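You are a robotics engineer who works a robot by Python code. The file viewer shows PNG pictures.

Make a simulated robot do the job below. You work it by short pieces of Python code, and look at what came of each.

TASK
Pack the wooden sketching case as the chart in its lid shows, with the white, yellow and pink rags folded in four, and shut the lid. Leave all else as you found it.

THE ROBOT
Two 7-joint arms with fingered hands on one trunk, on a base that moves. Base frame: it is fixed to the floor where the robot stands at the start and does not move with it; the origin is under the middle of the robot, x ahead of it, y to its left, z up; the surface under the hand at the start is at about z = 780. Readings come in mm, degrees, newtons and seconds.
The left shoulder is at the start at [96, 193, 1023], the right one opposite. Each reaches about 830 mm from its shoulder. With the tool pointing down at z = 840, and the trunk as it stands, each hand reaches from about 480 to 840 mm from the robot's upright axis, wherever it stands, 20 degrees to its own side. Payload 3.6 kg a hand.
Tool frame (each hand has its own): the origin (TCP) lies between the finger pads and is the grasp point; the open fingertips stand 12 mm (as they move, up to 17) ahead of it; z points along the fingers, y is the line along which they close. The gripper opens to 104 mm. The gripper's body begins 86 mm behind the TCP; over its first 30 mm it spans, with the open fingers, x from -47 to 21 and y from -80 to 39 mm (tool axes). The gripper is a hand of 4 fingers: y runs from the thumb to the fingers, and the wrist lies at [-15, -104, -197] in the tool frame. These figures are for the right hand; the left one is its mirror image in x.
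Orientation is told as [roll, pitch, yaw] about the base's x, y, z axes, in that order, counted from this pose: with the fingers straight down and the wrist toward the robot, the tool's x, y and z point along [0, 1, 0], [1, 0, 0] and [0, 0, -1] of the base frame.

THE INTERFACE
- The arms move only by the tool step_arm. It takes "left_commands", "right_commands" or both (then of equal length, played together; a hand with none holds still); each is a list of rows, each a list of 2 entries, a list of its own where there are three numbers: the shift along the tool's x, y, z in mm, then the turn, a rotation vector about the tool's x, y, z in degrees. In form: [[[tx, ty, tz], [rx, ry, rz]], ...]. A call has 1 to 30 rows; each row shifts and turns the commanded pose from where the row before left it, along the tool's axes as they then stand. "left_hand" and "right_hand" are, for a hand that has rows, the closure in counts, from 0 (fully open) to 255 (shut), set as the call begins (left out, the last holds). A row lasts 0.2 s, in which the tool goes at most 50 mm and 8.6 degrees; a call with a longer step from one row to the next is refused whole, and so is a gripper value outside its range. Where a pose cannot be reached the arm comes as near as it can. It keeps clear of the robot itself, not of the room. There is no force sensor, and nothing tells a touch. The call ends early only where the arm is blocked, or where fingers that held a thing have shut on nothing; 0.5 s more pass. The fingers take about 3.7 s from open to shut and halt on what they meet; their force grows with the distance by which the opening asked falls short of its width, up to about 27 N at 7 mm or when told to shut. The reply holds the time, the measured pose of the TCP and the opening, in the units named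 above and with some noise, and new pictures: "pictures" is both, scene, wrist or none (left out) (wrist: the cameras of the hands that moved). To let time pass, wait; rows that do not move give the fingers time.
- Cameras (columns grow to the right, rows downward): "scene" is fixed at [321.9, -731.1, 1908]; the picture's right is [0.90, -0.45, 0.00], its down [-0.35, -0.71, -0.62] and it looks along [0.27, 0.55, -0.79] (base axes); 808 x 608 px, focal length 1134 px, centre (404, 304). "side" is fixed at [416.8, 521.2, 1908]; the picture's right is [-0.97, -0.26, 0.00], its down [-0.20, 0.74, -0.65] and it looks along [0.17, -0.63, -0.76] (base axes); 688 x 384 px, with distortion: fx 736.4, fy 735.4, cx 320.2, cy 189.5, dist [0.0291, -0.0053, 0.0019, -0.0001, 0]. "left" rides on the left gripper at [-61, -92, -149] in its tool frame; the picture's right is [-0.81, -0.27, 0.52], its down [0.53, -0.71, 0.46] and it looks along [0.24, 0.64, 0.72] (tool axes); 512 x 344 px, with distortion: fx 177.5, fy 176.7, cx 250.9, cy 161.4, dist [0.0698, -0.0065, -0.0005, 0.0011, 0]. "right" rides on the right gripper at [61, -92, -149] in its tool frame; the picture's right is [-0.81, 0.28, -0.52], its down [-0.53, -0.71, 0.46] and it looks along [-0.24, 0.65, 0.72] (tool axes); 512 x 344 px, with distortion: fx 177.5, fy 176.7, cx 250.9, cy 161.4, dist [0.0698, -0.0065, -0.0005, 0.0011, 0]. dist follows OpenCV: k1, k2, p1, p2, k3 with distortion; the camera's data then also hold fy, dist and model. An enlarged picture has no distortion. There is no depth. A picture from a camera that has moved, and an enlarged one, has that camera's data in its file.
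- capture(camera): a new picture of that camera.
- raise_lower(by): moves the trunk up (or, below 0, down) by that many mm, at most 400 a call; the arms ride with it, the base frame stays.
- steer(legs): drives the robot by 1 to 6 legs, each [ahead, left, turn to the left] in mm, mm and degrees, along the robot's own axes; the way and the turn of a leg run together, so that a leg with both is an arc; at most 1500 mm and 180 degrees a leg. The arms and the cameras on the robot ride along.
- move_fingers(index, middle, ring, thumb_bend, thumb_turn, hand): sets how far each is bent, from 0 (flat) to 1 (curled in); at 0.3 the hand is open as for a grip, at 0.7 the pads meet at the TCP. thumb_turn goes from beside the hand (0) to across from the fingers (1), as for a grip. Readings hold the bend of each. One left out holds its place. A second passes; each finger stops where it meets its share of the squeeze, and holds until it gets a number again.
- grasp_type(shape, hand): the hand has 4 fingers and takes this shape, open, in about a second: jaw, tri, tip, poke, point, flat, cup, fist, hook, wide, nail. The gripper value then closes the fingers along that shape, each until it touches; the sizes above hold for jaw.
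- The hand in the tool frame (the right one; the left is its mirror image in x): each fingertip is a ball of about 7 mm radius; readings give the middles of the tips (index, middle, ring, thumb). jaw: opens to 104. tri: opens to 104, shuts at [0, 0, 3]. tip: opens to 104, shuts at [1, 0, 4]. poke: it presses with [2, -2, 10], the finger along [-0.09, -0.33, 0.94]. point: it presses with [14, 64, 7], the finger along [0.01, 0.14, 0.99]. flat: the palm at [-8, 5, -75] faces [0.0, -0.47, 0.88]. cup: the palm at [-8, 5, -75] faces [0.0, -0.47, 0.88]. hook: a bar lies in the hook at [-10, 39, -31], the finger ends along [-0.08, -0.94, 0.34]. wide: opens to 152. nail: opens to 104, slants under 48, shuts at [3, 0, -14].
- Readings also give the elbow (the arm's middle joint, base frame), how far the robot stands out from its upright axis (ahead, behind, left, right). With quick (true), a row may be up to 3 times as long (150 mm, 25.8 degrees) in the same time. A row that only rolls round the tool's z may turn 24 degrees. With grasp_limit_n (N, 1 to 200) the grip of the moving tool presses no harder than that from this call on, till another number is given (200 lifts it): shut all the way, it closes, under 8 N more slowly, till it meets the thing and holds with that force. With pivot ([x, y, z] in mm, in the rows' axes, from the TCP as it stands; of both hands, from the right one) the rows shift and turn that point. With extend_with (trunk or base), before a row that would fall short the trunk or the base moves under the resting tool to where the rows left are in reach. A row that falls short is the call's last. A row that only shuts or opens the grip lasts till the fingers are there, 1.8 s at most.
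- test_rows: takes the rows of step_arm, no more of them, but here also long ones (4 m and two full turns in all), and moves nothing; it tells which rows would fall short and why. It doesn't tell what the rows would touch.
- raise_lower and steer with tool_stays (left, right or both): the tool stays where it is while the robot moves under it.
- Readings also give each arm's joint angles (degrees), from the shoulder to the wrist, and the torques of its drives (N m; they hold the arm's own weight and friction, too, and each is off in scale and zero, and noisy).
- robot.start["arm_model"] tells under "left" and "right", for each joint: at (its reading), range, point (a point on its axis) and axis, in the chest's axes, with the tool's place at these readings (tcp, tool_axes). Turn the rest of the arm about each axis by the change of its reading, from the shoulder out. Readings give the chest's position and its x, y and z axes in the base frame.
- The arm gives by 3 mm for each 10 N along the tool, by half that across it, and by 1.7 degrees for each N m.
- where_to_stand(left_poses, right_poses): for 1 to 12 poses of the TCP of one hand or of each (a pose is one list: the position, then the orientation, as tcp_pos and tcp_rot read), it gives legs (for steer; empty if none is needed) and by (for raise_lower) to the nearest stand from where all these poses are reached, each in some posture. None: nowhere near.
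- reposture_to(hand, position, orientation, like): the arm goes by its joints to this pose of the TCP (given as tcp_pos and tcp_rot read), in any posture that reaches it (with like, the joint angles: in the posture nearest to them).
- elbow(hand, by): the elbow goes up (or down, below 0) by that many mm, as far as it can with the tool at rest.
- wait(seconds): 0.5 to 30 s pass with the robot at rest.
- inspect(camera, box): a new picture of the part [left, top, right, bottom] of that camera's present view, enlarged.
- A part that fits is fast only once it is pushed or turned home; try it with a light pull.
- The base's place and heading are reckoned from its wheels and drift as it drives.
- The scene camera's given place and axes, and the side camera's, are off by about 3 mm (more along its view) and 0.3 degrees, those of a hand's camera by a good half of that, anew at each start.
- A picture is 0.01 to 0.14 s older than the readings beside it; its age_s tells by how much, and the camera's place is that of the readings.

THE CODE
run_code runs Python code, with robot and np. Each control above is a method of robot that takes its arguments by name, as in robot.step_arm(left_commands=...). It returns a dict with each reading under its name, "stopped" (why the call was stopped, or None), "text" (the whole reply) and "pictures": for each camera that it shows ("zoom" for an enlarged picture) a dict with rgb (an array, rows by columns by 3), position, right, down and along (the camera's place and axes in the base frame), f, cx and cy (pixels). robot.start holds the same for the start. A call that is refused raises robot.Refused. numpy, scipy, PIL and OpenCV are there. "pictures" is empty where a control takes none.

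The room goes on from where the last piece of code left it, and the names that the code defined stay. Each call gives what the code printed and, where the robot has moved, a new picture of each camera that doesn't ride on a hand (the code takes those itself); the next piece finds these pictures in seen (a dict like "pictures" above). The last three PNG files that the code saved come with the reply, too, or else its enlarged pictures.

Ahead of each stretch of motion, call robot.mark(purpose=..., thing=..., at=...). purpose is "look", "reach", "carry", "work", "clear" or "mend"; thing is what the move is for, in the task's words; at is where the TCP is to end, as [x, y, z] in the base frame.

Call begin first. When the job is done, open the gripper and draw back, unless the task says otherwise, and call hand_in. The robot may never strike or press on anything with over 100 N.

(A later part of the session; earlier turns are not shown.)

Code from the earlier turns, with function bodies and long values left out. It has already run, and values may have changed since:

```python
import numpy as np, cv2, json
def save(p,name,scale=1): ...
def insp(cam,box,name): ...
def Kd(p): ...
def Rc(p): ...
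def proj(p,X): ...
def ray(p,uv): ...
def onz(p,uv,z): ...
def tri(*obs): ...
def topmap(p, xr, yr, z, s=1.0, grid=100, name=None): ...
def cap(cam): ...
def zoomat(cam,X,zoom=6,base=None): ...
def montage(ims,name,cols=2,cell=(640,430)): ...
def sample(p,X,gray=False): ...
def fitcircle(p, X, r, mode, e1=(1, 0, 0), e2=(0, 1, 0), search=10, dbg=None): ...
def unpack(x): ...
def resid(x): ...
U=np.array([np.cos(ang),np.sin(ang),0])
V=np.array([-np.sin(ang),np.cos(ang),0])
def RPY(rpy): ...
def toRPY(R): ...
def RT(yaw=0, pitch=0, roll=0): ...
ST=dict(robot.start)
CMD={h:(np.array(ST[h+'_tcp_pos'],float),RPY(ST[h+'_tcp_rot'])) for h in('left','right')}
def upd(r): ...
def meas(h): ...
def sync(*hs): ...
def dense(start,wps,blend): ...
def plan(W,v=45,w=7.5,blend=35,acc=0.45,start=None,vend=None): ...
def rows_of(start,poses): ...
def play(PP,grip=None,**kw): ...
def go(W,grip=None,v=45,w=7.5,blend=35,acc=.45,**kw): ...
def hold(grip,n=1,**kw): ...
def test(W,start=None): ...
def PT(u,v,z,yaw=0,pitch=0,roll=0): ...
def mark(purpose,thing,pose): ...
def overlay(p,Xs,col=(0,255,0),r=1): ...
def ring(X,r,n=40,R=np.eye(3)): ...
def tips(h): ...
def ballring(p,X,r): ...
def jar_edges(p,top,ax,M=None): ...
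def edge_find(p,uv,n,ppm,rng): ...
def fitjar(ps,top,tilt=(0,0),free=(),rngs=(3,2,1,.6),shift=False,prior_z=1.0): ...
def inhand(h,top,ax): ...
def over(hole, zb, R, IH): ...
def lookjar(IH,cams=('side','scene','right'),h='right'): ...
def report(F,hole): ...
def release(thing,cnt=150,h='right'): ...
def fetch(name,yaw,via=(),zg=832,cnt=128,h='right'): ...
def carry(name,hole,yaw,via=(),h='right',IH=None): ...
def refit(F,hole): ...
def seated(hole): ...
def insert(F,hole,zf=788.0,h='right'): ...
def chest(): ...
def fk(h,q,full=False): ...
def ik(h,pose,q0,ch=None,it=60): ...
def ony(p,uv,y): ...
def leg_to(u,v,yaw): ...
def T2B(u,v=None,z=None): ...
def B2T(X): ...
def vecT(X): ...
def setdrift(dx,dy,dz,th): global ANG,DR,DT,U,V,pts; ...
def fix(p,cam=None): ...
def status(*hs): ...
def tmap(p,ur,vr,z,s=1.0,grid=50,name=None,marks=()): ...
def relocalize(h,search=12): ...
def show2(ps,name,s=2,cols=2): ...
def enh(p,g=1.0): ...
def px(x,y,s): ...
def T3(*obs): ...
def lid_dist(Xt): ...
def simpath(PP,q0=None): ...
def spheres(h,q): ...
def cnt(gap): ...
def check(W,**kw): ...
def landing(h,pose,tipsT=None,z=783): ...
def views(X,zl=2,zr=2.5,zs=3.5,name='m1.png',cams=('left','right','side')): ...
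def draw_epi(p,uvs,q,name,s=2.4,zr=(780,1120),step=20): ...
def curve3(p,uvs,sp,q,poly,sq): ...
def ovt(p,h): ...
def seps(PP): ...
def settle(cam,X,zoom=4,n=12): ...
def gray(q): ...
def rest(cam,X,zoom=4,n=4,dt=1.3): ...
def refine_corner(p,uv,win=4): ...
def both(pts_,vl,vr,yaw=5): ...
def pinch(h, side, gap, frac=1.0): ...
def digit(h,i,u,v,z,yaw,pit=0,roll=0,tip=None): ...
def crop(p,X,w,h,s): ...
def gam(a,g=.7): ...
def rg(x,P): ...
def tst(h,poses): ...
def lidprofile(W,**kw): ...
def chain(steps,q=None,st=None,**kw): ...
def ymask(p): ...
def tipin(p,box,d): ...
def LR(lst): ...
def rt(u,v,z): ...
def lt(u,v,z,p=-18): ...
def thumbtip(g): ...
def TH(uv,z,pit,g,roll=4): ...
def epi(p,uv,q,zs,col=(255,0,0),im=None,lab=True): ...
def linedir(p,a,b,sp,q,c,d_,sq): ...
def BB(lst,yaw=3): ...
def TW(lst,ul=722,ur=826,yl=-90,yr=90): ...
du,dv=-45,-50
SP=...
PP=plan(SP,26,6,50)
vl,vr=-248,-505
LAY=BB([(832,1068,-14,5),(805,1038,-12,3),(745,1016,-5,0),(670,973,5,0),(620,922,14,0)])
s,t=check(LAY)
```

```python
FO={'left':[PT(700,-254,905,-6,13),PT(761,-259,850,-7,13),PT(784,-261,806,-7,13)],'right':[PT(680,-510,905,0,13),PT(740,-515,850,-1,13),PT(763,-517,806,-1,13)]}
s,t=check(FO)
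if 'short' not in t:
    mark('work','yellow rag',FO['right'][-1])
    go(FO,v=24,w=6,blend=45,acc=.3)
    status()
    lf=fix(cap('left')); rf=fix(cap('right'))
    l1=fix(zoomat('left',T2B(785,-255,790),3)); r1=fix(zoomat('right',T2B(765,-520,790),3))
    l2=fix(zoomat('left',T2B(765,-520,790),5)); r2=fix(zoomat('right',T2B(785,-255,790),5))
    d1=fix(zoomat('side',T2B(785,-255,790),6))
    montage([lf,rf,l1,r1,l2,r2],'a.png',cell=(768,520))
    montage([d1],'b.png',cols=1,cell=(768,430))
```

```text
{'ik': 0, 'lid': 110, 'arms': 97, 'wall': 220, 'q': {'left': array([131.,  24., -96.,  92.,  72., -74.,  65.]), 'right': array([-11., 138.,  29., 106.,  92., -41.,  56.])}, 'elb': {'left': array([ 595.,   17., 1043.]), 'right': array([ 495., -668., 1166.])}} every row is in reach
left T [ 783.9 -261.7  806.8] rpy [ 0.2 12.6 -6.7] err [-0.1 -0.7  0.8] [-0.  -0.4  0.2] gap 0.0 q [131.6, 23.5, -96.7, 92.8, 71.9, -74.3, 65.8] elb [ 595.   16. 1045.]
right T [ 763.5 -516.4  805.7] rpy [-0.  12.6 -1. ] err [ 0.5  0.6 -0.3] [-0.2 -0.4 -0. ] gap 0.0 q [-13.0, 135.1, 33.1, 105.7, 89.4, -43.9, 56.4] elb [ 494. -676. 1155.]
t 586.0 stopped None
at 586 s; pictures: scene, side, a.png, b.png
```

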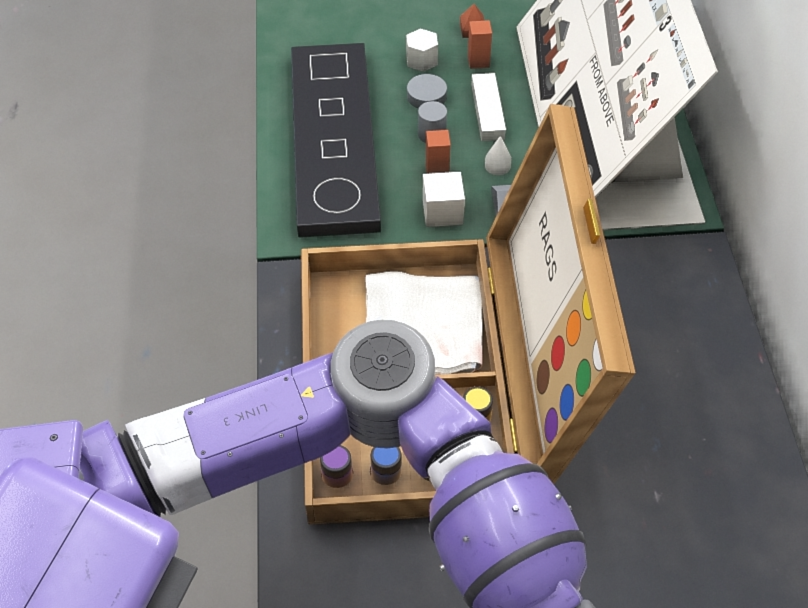

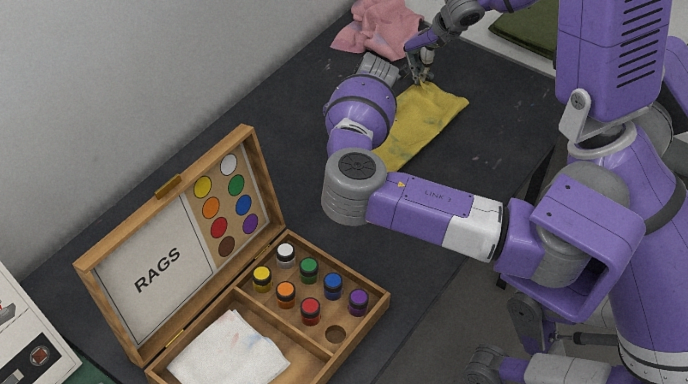

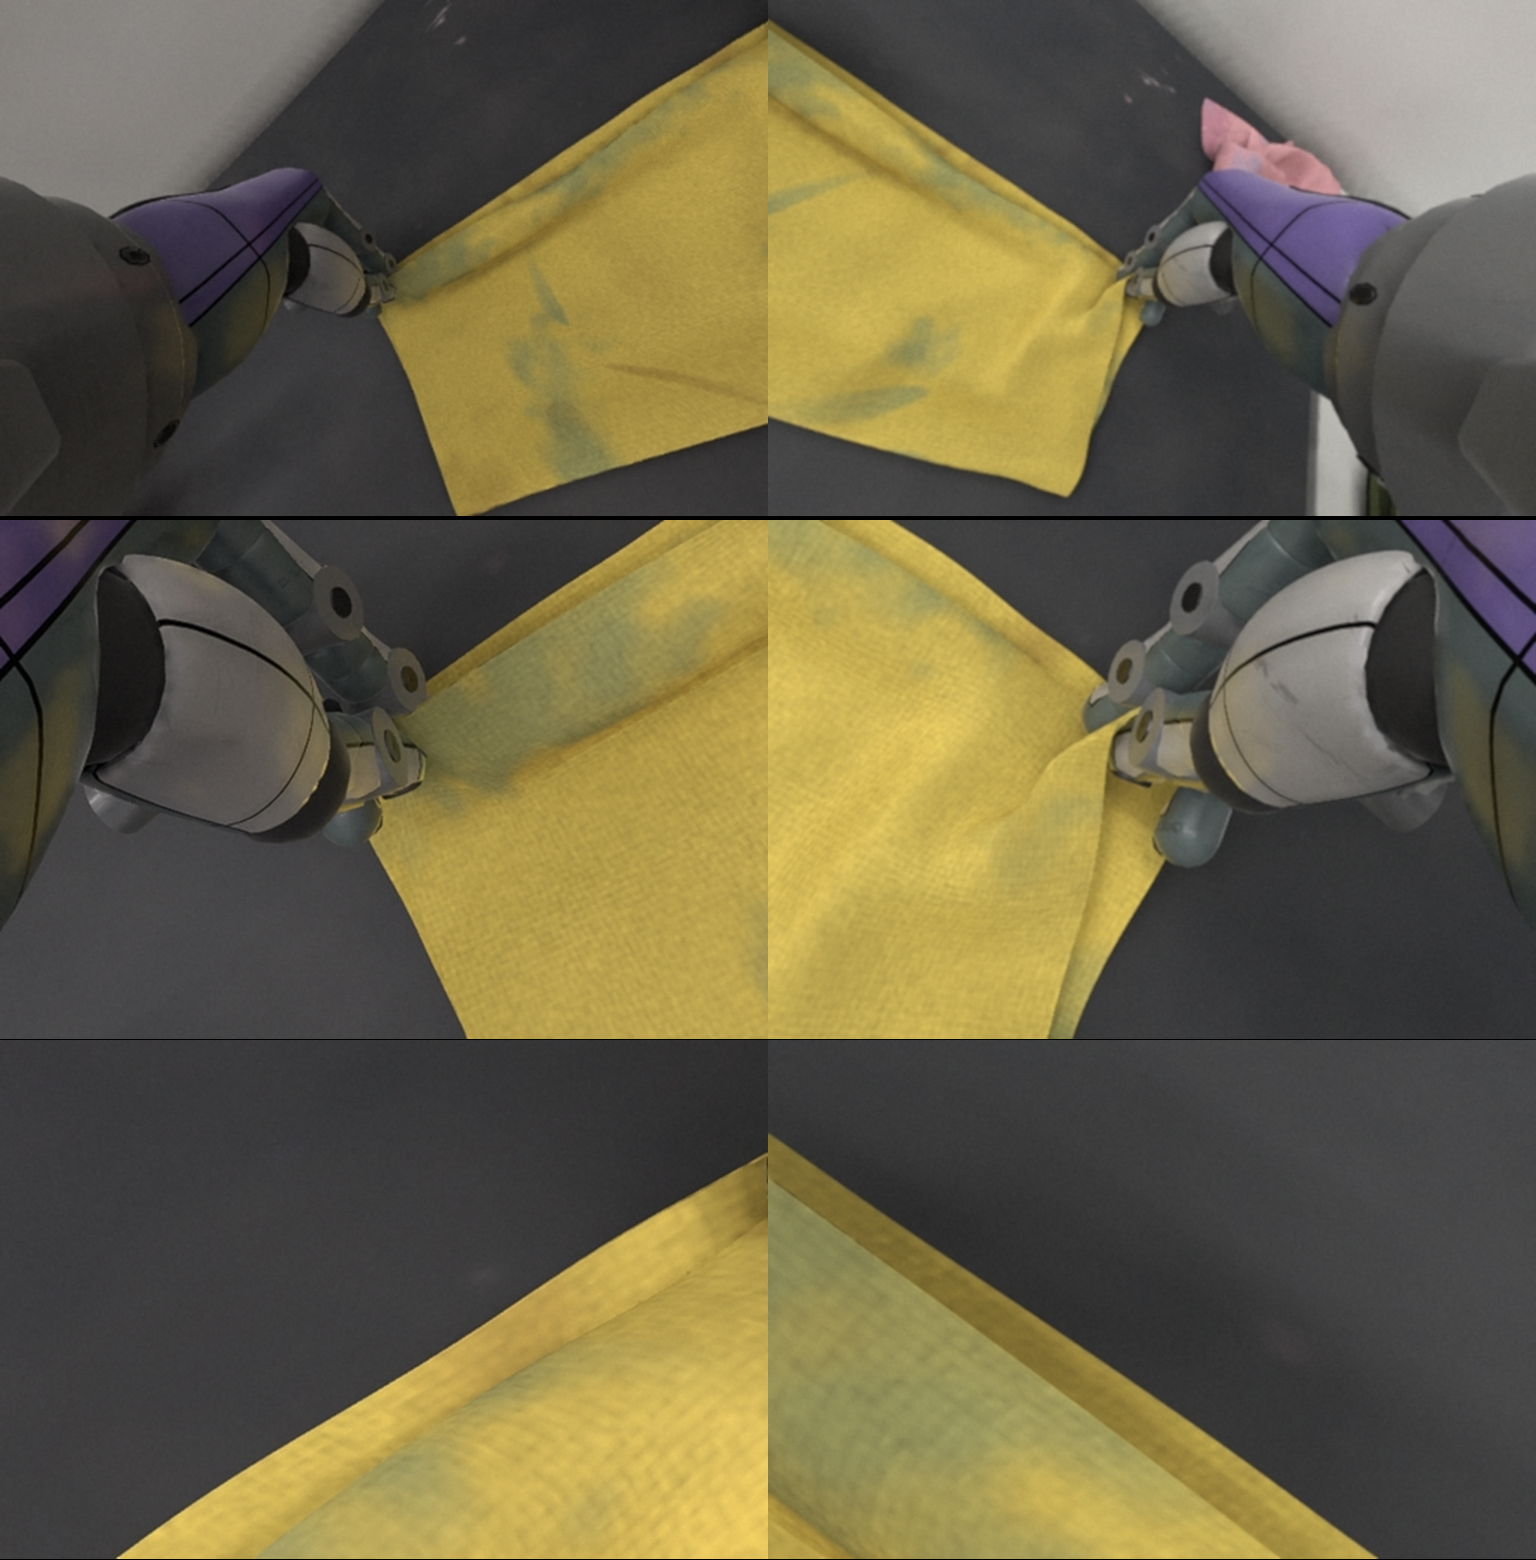

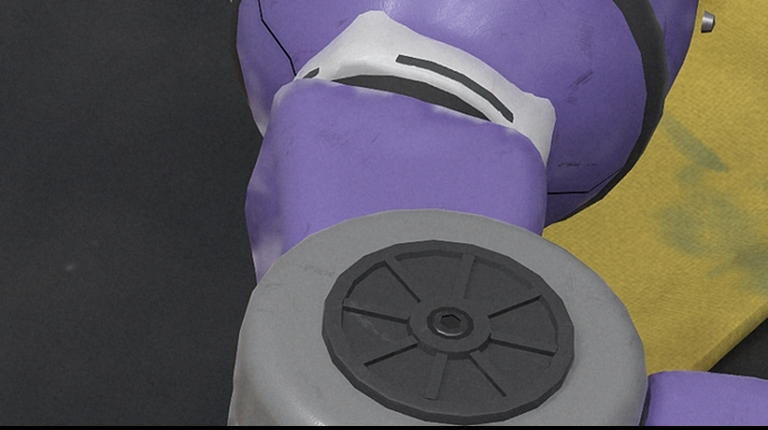

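```python
m=[tmap(p_,(620,830),(-560,-220),786,2.2,grid=20) for p_ in (lf,rf)]
montage(m,'a.png',cell=(748,462))
d1=fix(zoomat('side',T2B(765,-520,790),6)); save(enh(d1),'b.png')
```

```text
at 586 s; pictures: a.png, b.png
```

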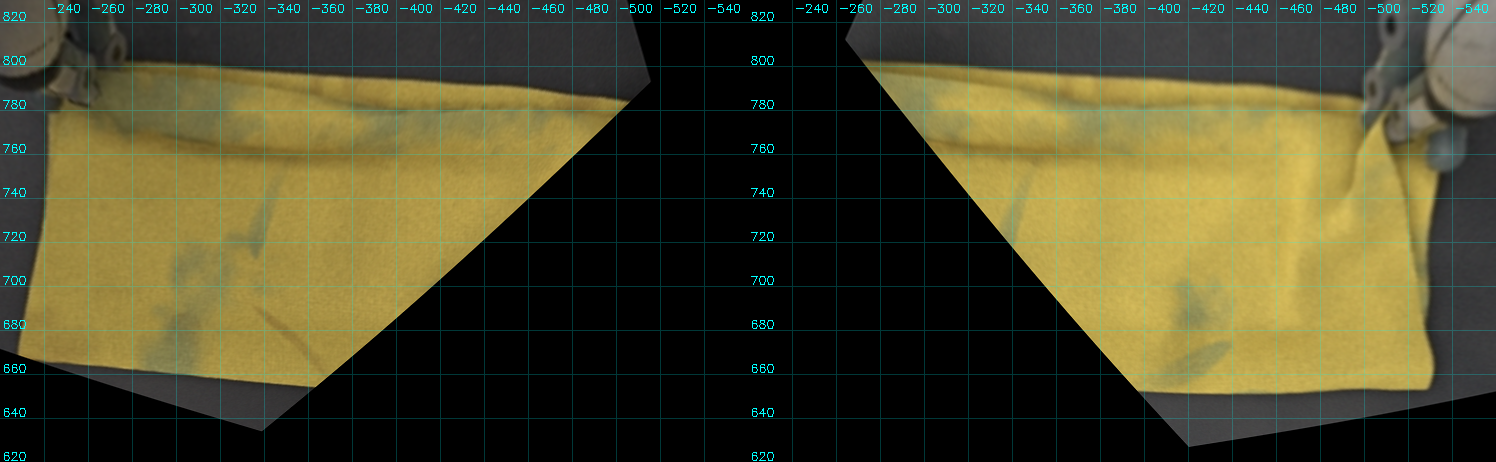

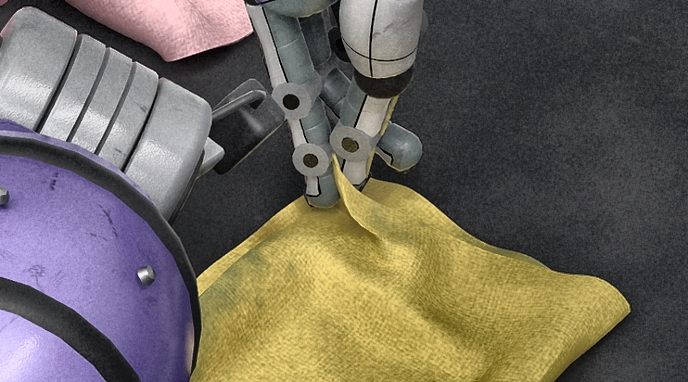

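```python
REL={'left':[PT(789,-261,803,-7,13)],'right':[PT(768,-518,803,-1,13)]}
REL2={'left':[PT(800,-261,806,-7,10),PT(815,-258,822,-9,8)],'right':[PT(779,-521,806,-1,10),PT(794,-526,822,1,8)]}
HOV={'left':[PT(812,-255,850,-35,4),PT(781,-274,835,-95,0)],'right':[PT(770,-480,860,25,4),PT(684,-272,835,85,0)]}
W={h:REL[h]+REL2[h]+HOV[h] for h in REL}
W['left'].append(PT(781,-274,790,-95,0));W['right'].append(PT(684,-265,790,85,0))
s,t=check(W)
```

```text
{'ik': 0, 'lid': 47, 'arms': 16, 'wall': 196, 'q': {'left': array([118.,  25., -82.,  74., 110., -67., -52.]), 'right': array([-44., 145.,  71., 107., 107., -40., -22.])}, 'elb': {'left': array([590.,  23., 982.]), 'right': array([ 569., -624., 1060.])}} every row is in reach
at 586 s; pictures: scene, side
```

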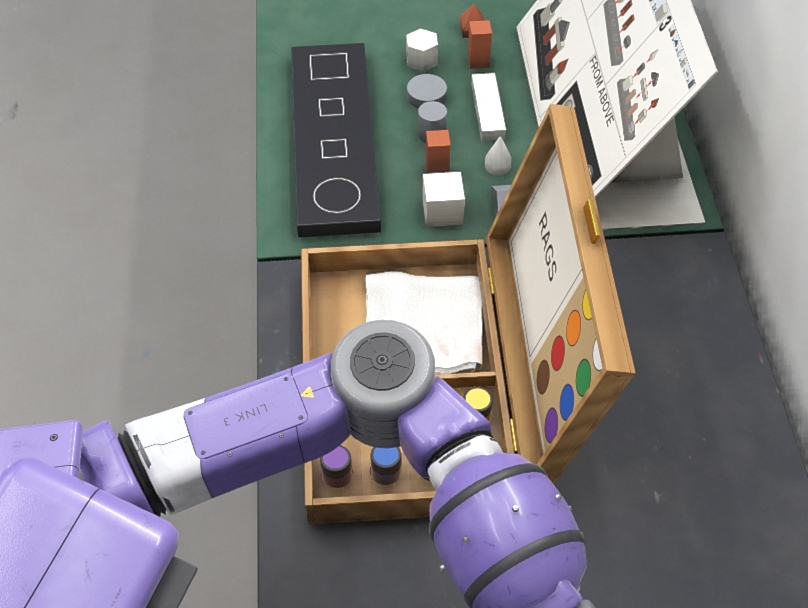

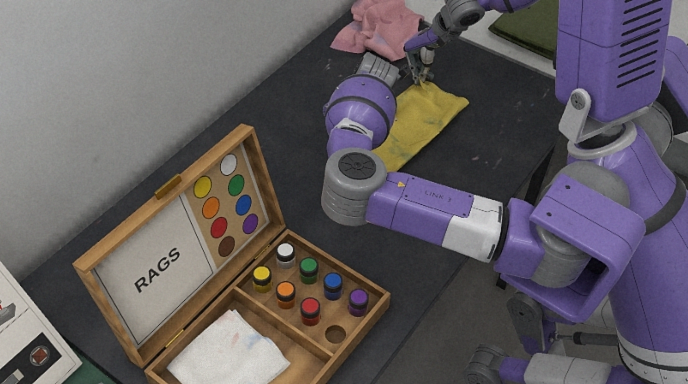

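```python
mark('clear','yellow rag',REL2['right'][-1])
go(REL,v=10)
PP=plan(REL2,v=[4.5,12],w=3,blend=8,acc=.8)
play(PP,{'left':cnt(24),'right':cnt(24)})
status()
lf=fix(cap('left')); rf=fix(cap('right')); d1=fix(zoomat('side',T2B(740,-480,790),5))
m=[tmap(p_,(620,830),(-560,-220),787,2.2,grid=20) for p_ in (lf,rf)]
montage(m+[enh(d1)],'a.png',cell=(748,462))
```

```text
left T [ 813.9 -258.3  822.5] rpy [-0.3  7.8 -8.9] err [-1.1 -0.3  0.5] [-0.4 -0.   0.1] gap 24.2 q [131.8, 24.0, -95.6, 89.8, 69.4, -71.0, 61.5] elb [ 594.   19. 1047.]
right T [ 794.5 -526.2  821.7] rpy [-0.1  7.8  0.9] err [ 0.5 -0.2 -0.3] [-0.2 -0.2 -0.1] gap 25.4 q [-13.3, 134.8, 34.2, 101.6, 88.5, -41.3, 52.5] elb [ 493. -678. 1153.]
t 588.3 stopped None
at 588 s; pictures: scene, side, a.png
```

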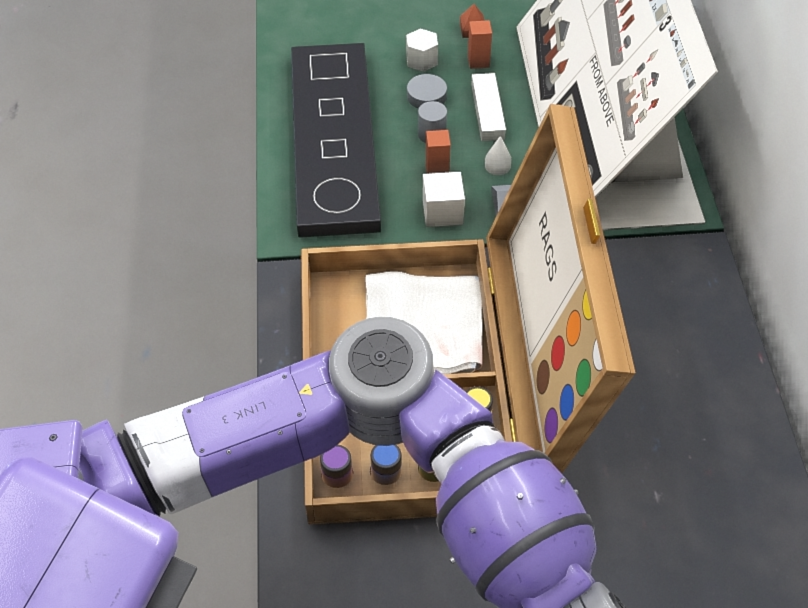

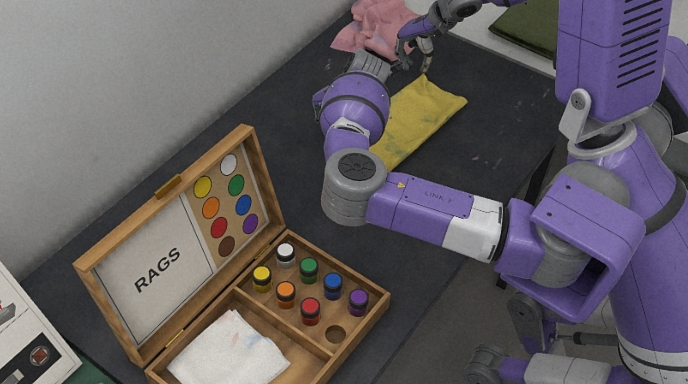

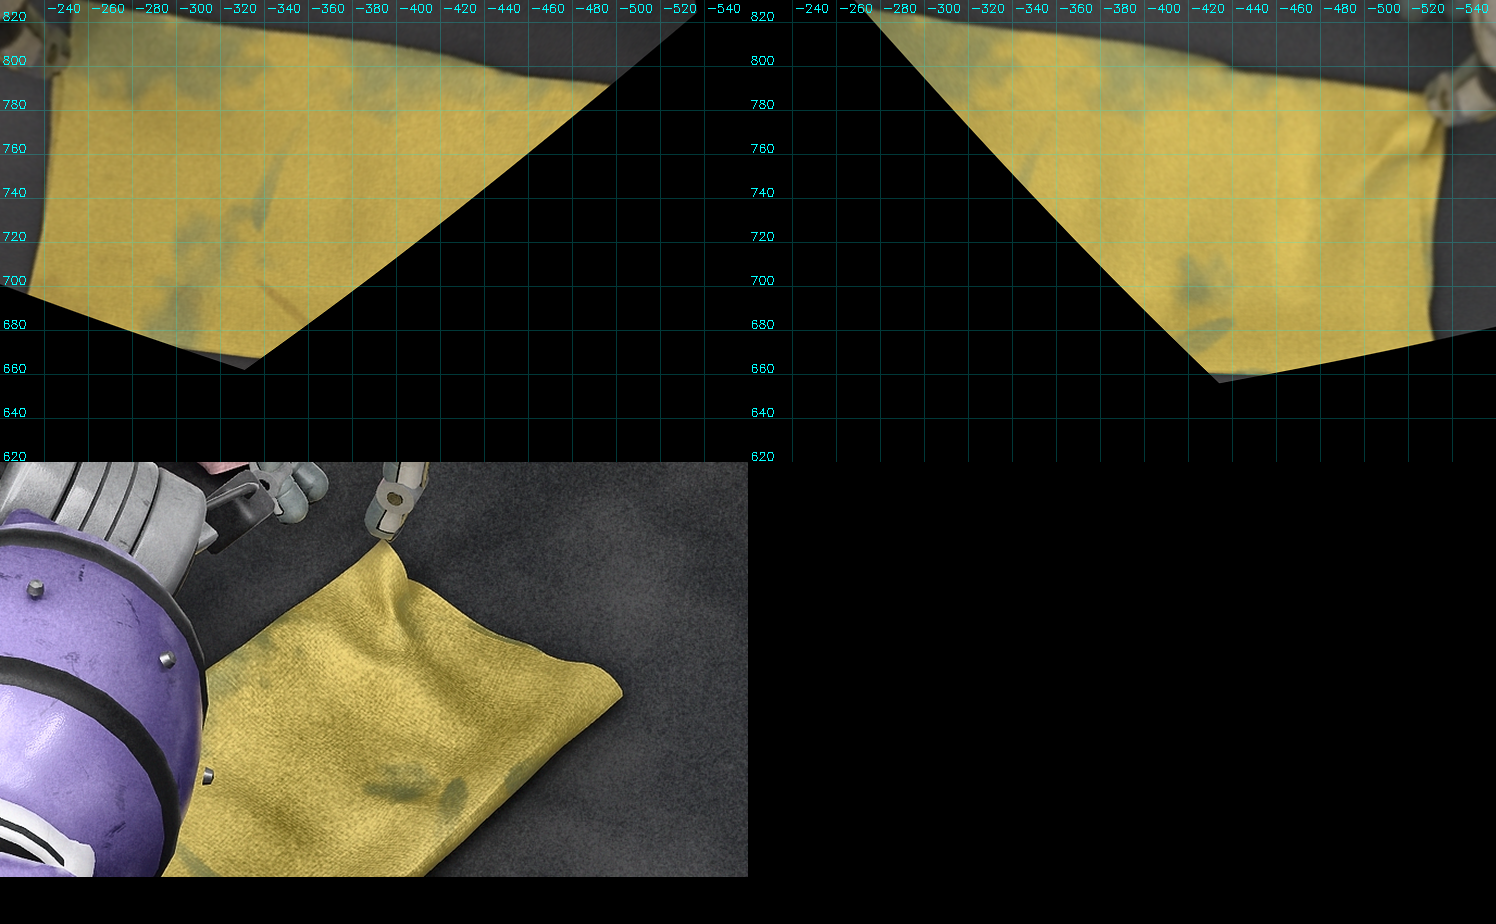

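```python
l1=fix(zoomat('left',T2B(815,-255,790),3)); r1=fix(zoomat('right',T2B(780,-530,790),3))
montage([enh(l1),enh(r1)],'a.png',cell=(768,520))
def closest(Pl,Pr,q=None):
    ql,_=ik('left',Pl,q['left'] if q else [118,25,-82,74,110,-67,-52]); qr,_=ik('right',Pr,q['right'] if q else [-44,145,71,107,107,-40,-22])
    a=spheres('left',ql);b=spheres('right',qr);D_=np.linalg.norm(a[0][:,None]-b[0][None],axis=2)-a[1][:,None]-b[1][None]
    o_=np.dstack(np.unravel_index(np.argsort(D_.ravel())[:4],D_.shape))[0];return [(int(i),int(j),round(D_[i,j])) for i,j in o_]
print(closest(PT(803,-276,790,-95,0),PT(703,-268,790,85,0)))
print(closest(PT(803,-276,790,-95,0,-6),PT(703,-268,790,85,0,-6)))
print(closest(PT(803,-276,790,-95,0,6),PT(703,-268,790,85,0,6)))
```

```text
[(14, 14, 30), (14, 15, 34), (15, 14, 34), (15, 15, 38)]
[(14, 15, 49), (14, 14, 50), (15, 14, 50), (15, 15, 52)]
[(14, 14, 13), (15, 14, 18), (14, 15, 19), (15, 15, 25)]
at 588 s; pictures: a.png
```

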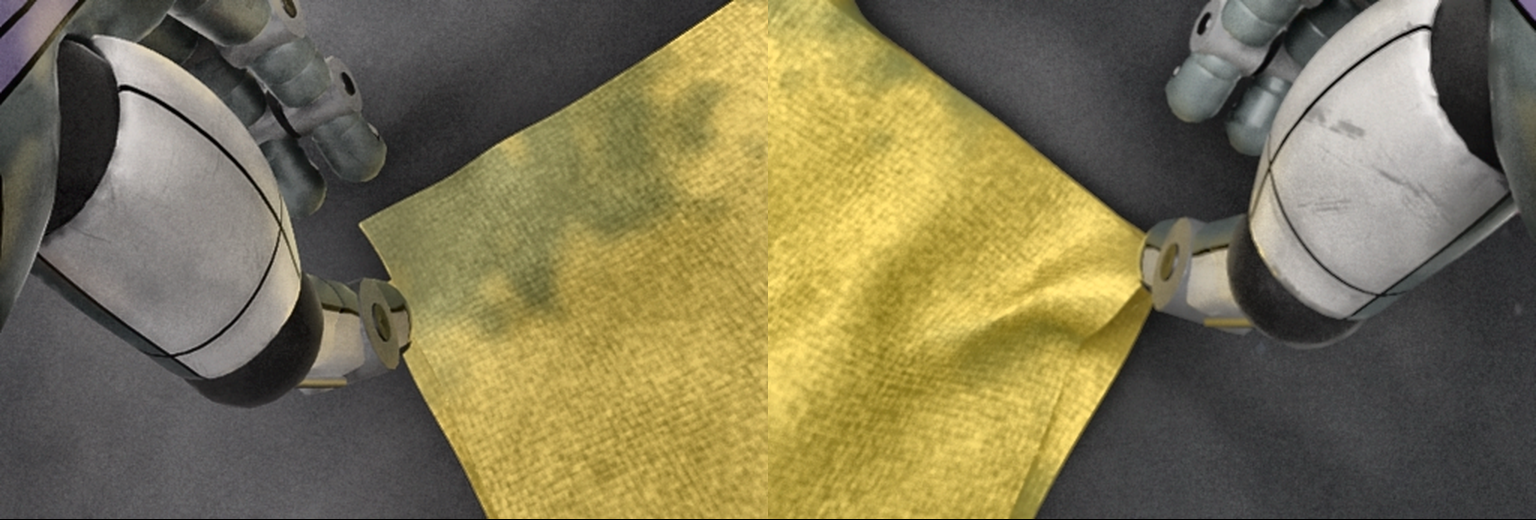

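```python
HOV={'left':[PT(818,-255,845,-38,4),PT(792,-277,828,-97,0,-3)],'right':[PT(775,-485,858,25,4),PT(692,-268,828,83,0,-3)]}
s,t=check(HOV)
check({'left':HOV['left']+[PT(792,-277,790,-97,0,-3)],'right':HOV['right']+[PT(692,-264,790,83,0,-3)]})
if 'short' not in t:
    mark('reach','yellow rag',PT(692,-264,790))
    go(HOV,{'left':cnt(38),'right':cnt(38)},v=40,w=8.3,blend=40)
    status()
    lf=fix(cap('left')); rf=fix(cap('right'))
    l1=fix(zoomat('left',T2B(770,-250,786),1.8)); r1=fix(zoomat('right',T2B(700,-250,786),1.8))
    m=[tmap(p_,(650,850),(-340,-190),787,3.2,grid=10) for p_ in (l1,r1)]
    montage([enh(l1),enh(r1)],'a.png',cell=(768,520)); montage(m,'b.png',cell=(480,640))
```

```text
{'ik': 0, 'lid': 49, 'arms': 22, 'wall': 193, 'q': {'left': array([121.,  20., -79.,  64., 113., -76., -55.]), 'right': array([-35., 145.,  67., 109., 110., -38., -19.])}, 'elb': {'left': array([ 600.,   -2., 1000.]), 'right': array([ 561., -624., 1098.])}} every row is in reach
{'ik': 0, 'lid': 49, 'arms': 22, 'wall': 193, 'q': {'left': array([118.,  20., -80.,  64., 112., -73., -58.]), 'right': array([-43., 145.,  71., 109., 101., -38., -16.])}, 'elb': {'left': array([598.,  -3., 981.]), 'right': array([ 569., -624., 1062.])}} every row is in reach
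left T [ 791.4 -277.7  828.2] rpy [ -2.9   0.1 -97.1] err [-0.6 -0.7  0.2] [ 0.  -0.1 -0.1] gap 37.1 q [121.5, 20.1, -79.2, 64.5, 113.1, -76.3, -55.1] elb [600.  -1. 999.]
right T [ 691.4 -268.1  827.2] rpy [-3.2 -0.1 82.9] err [-0.6 -0.1 -0.8] [-0.  -0.2 -0.1] gap 37.8 q [-33.1, 145.4, 65.5, 109.5, 110.9, -36.4, -19.7] elb [ 560. -623. 1104.]
t 591.4 stopped None
at 591 s; pictures: scene, side, a.png, b.png
```

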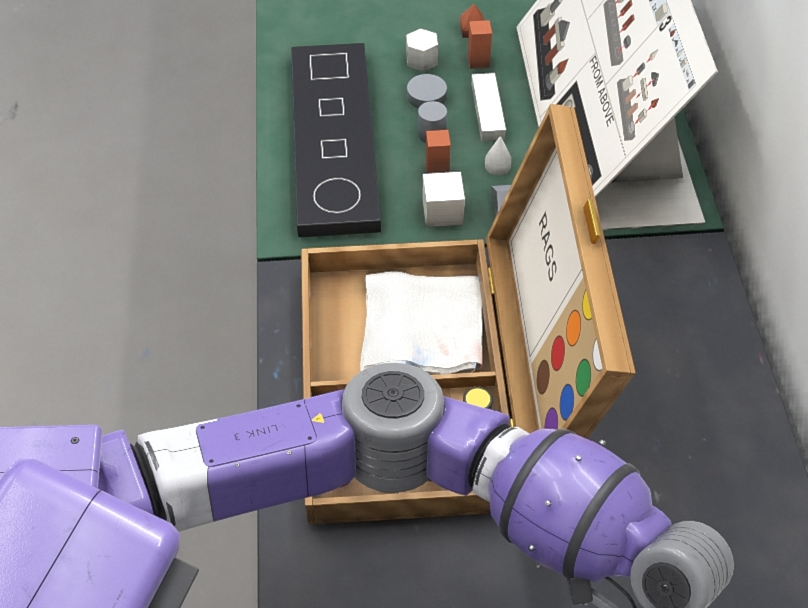

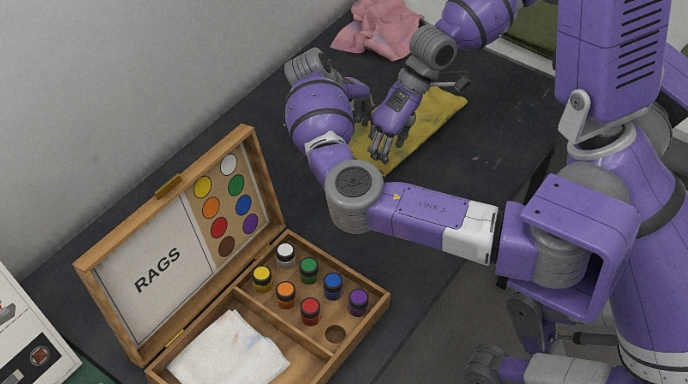

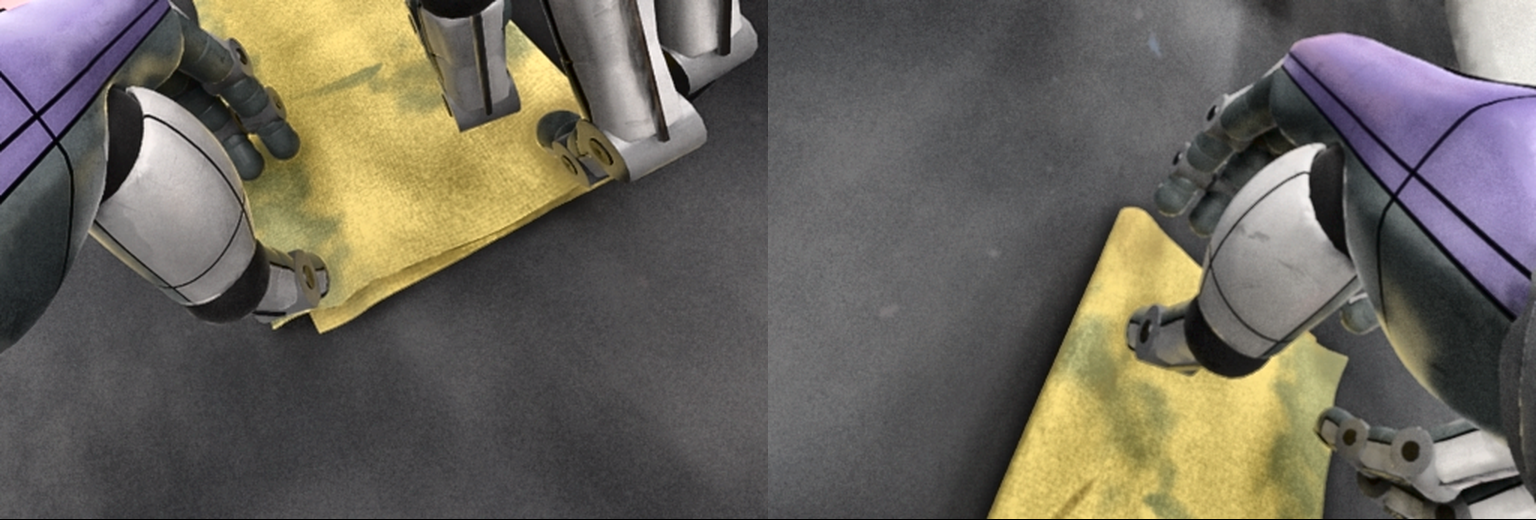

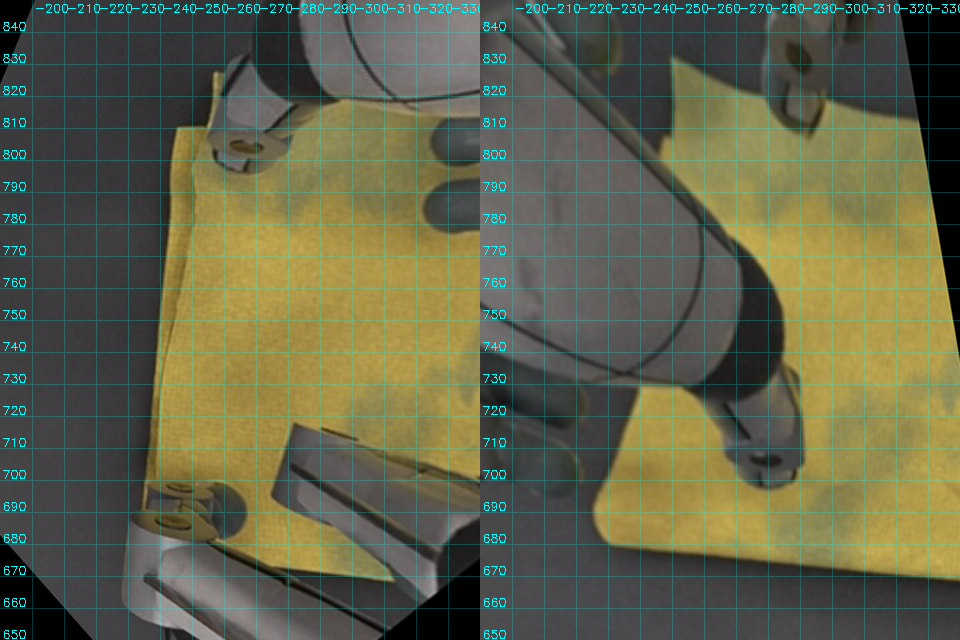

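```python
print(ST['left_fingertips'],ST['right_fingertips'])
PL=digit('left',3,794,-256.5,788,-97,-0.5,-2)
ft=(np.array(ST['right_fingertips'][0])+np.array(ST['right_fingertips'][1]))/2
PR=digit('right',0,699,-243,787.5,83,-0.5,-2,tip=ft)
print(B2T(PL[0]),B2T(PR[0]))
W={'left':[PL],'right':[PR]}
s,t=check(W)
def pinch2(sides,gap,frac=1.0):
    n=int(np.ceil(gap/28/.2));PP={}
    for h,side in sides.items():
        p,R=CMD[h];y=R[:,1].copy();y[2]=0;y/=np.linalg.norm(y);d=gap/2*frac
        PP[h]=[(p+y*side*d*min(1,(i+1.5)/n),R) for i in range(n+1)]
    play(PP,{h:255 for h in sides},grasp_limit_n=200)
if 'short' not in t:
    go(W,v=16)
    status(); print([[B2T(t_).round(1) for t_ in tips(h)] for h in ('left','right')])
    pinch2({'left':1,'right':-1},38)
    status()
    mark('work','yellow rag',PT(672,-470,800))
    W={h:[(CMD[h][0]+np.array([0,0,34.])-12*V-1.5*U,CMD[h][1])] for h in ('left','right')}
    go(W,v=18)
    status()
    l1=fix(zoomat('left',T2B(750,-290,810),1.8)); r1=fix(zoomat('right',T2B(700,-290,810),1.8)); d1=fix(zoomat('side',T2B(740,-290,810),6)); l2=fix(zoomat('left',CMD['left'][0],4))
    montage([enh(l1),enh(r1),enh(d1),enh(l2)],'a.png',cell=(768,520))
```

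```text
[[-9.7, 25.8, 4.5], [8.6, 25.2, 4.7], [24.4, -6.8, -55.9], [0.4, -27.4, 1.9]] [[9.5, 26.1, 4.4], [-8.5, 27.5, 3.7], [-24.0, -7.2, -55.1], [0.3, -26.7, 3.0]]
[ 790.33197958 -283.6375243   790.15183661] [ 696.08538421 -269.67810499  791.33095666]
{'ik': 0, 'lid': 53, 'arms': 32, 'wall': 195, 'q': {'left': array([118.,  20., -80.,  65., 111., -72., -57.]), 'right': array([-40., 145.,  67., 107., 107., -36., -21.])}, 'elb': {'left': array([598.,  -1., 979.]), 'right': array([ 567., -624., 1071.])}} every row is in reach
left T [ 789.7 -284.3  793.6] rpy [ -1.7  -0.2 -97.1] err [-0.6 -0.7  3.5] [ 0.1 -0.4 -0.1] gap 37.4 q [117.7, 20.1, -79.7, 65.7, 110.7, -72.2, -56.4] elb [598.  -2. 980.]
right T [ 696.  -270.1  793.5] rpy [-2.4 -0.6 82.9] err [-0.1 -0.4  2.2] [-0.1 -0.4 -0.1] gap 38.2 q [-39.9, 144.9, 67.1, 107.5, 107.0, -35.6, -20.9] elb [ 567. -624. 1074.]
t 592.9 stopped None
[[array([ 776.7, -308.7,  789.5]), array([ 794.9, -310.4,  788.8]), array([ 816.4, -280.6,  848.8]), array([ 792.9, -256.4,  790.8])], [array([ 691.9, -243. ,  789.5]), array([ 708.1, -245.8,  790.3]), array([ 716.6, -280.5,  849.5]), array([ 692.5, -296.5,  790.2])]]
left T [ 787.  -304.1  793.9] rpy [ -1.7  -0.3 -97.1] err [-1.1 -1.6  3.8] [ 0.  -0.4 -0.1] gap 0.0 q [117.7, 17.7, -79.6, 65.1, 109.8, -71.4, -54.8] elb [601. -14. 979.]
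right T [ 694.6 -288.4  794.6] rpy [-2.6 -0.7 83. ] err [0.8 0.1 3.3] [-0.1 -0.6 -0. ] gap 0.0 q [-39.7, 141.7, 67.0, 109.0, 107.7, -36.4, -23.3] elb [ 557. -640. 1072.]
t 595.1 stopped None
left T [ 785.1 -315.   824.3] rpy [ -1.8  -0.3 -97.1] err [-1.4 -0.6  0.2] [ 0.1 -0.3 -0.1] gap 0.0 q [121.1, 16.6, -79.8, 65.4, 111.4, -72.8, -52.0] elb [604. -20. 997.]
right T [ 692.4 -301.2  824.5] rpy [-2.4 -0.5 83. ] err [ 0.1 -0.6 -0.8] [-0.2 -0.4 -0. ] gap 0.0 q [-36.6, 138.8, 68.8, 110.3, 111.5, -40.5, -24.9] elb [ 546. -652. 1085.]
t 596.9 stopped None
at 597 s; pictures: scene, side, a.png
```

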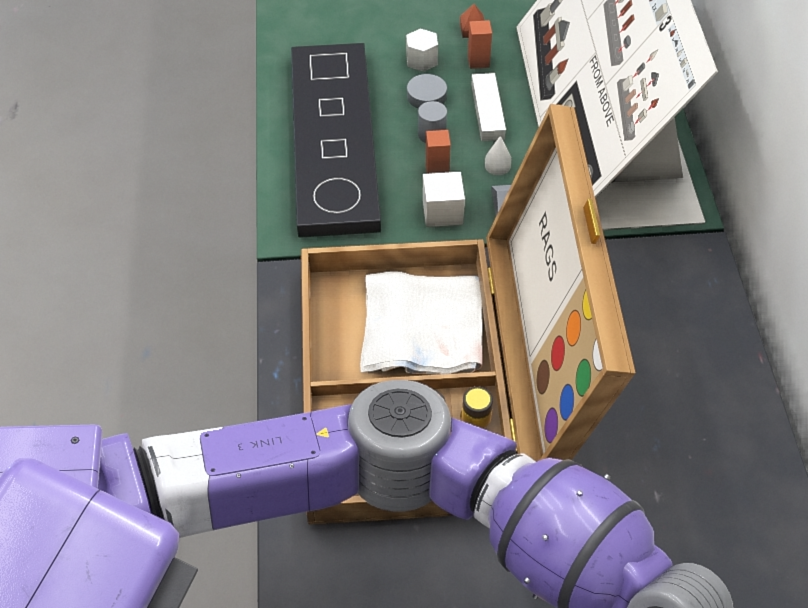

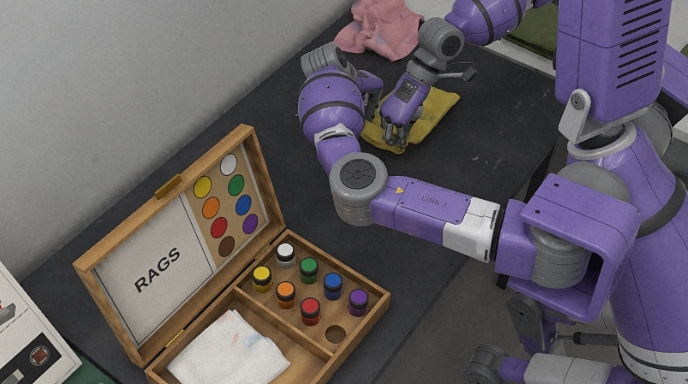

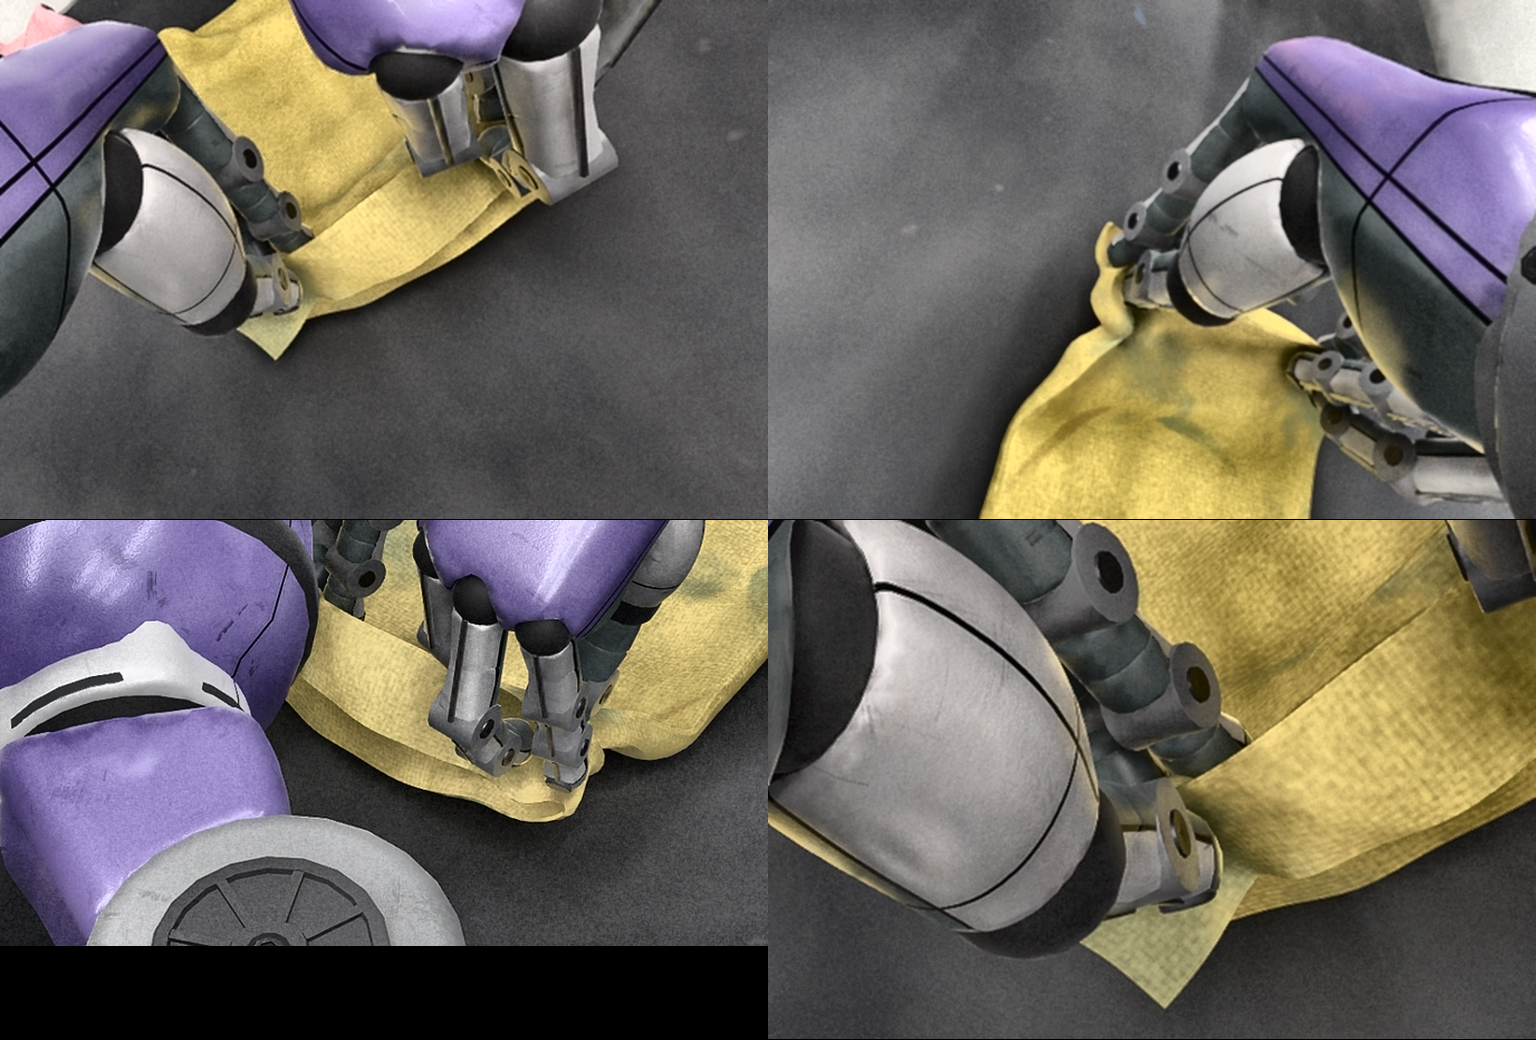

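```python
lf=fix(cap('left')); rf=fix(cap('right'))
l1=fix(zoomat('left',T2B(740,-500,786),3)); d1=fix(zoomat('side',T2B(720,-500,786),5))
m=[tmap(p_,(630,840),(-560,-260),787,2.4,grid=20) for p_ in (l1,d1,rf,lf)]
montage(m,'a.png',cell=(720,504)); montage([enh(l1),rf],'b.png',cell=(768,520))
```

```text
at 597 s; pictures: a.png, b.png
```

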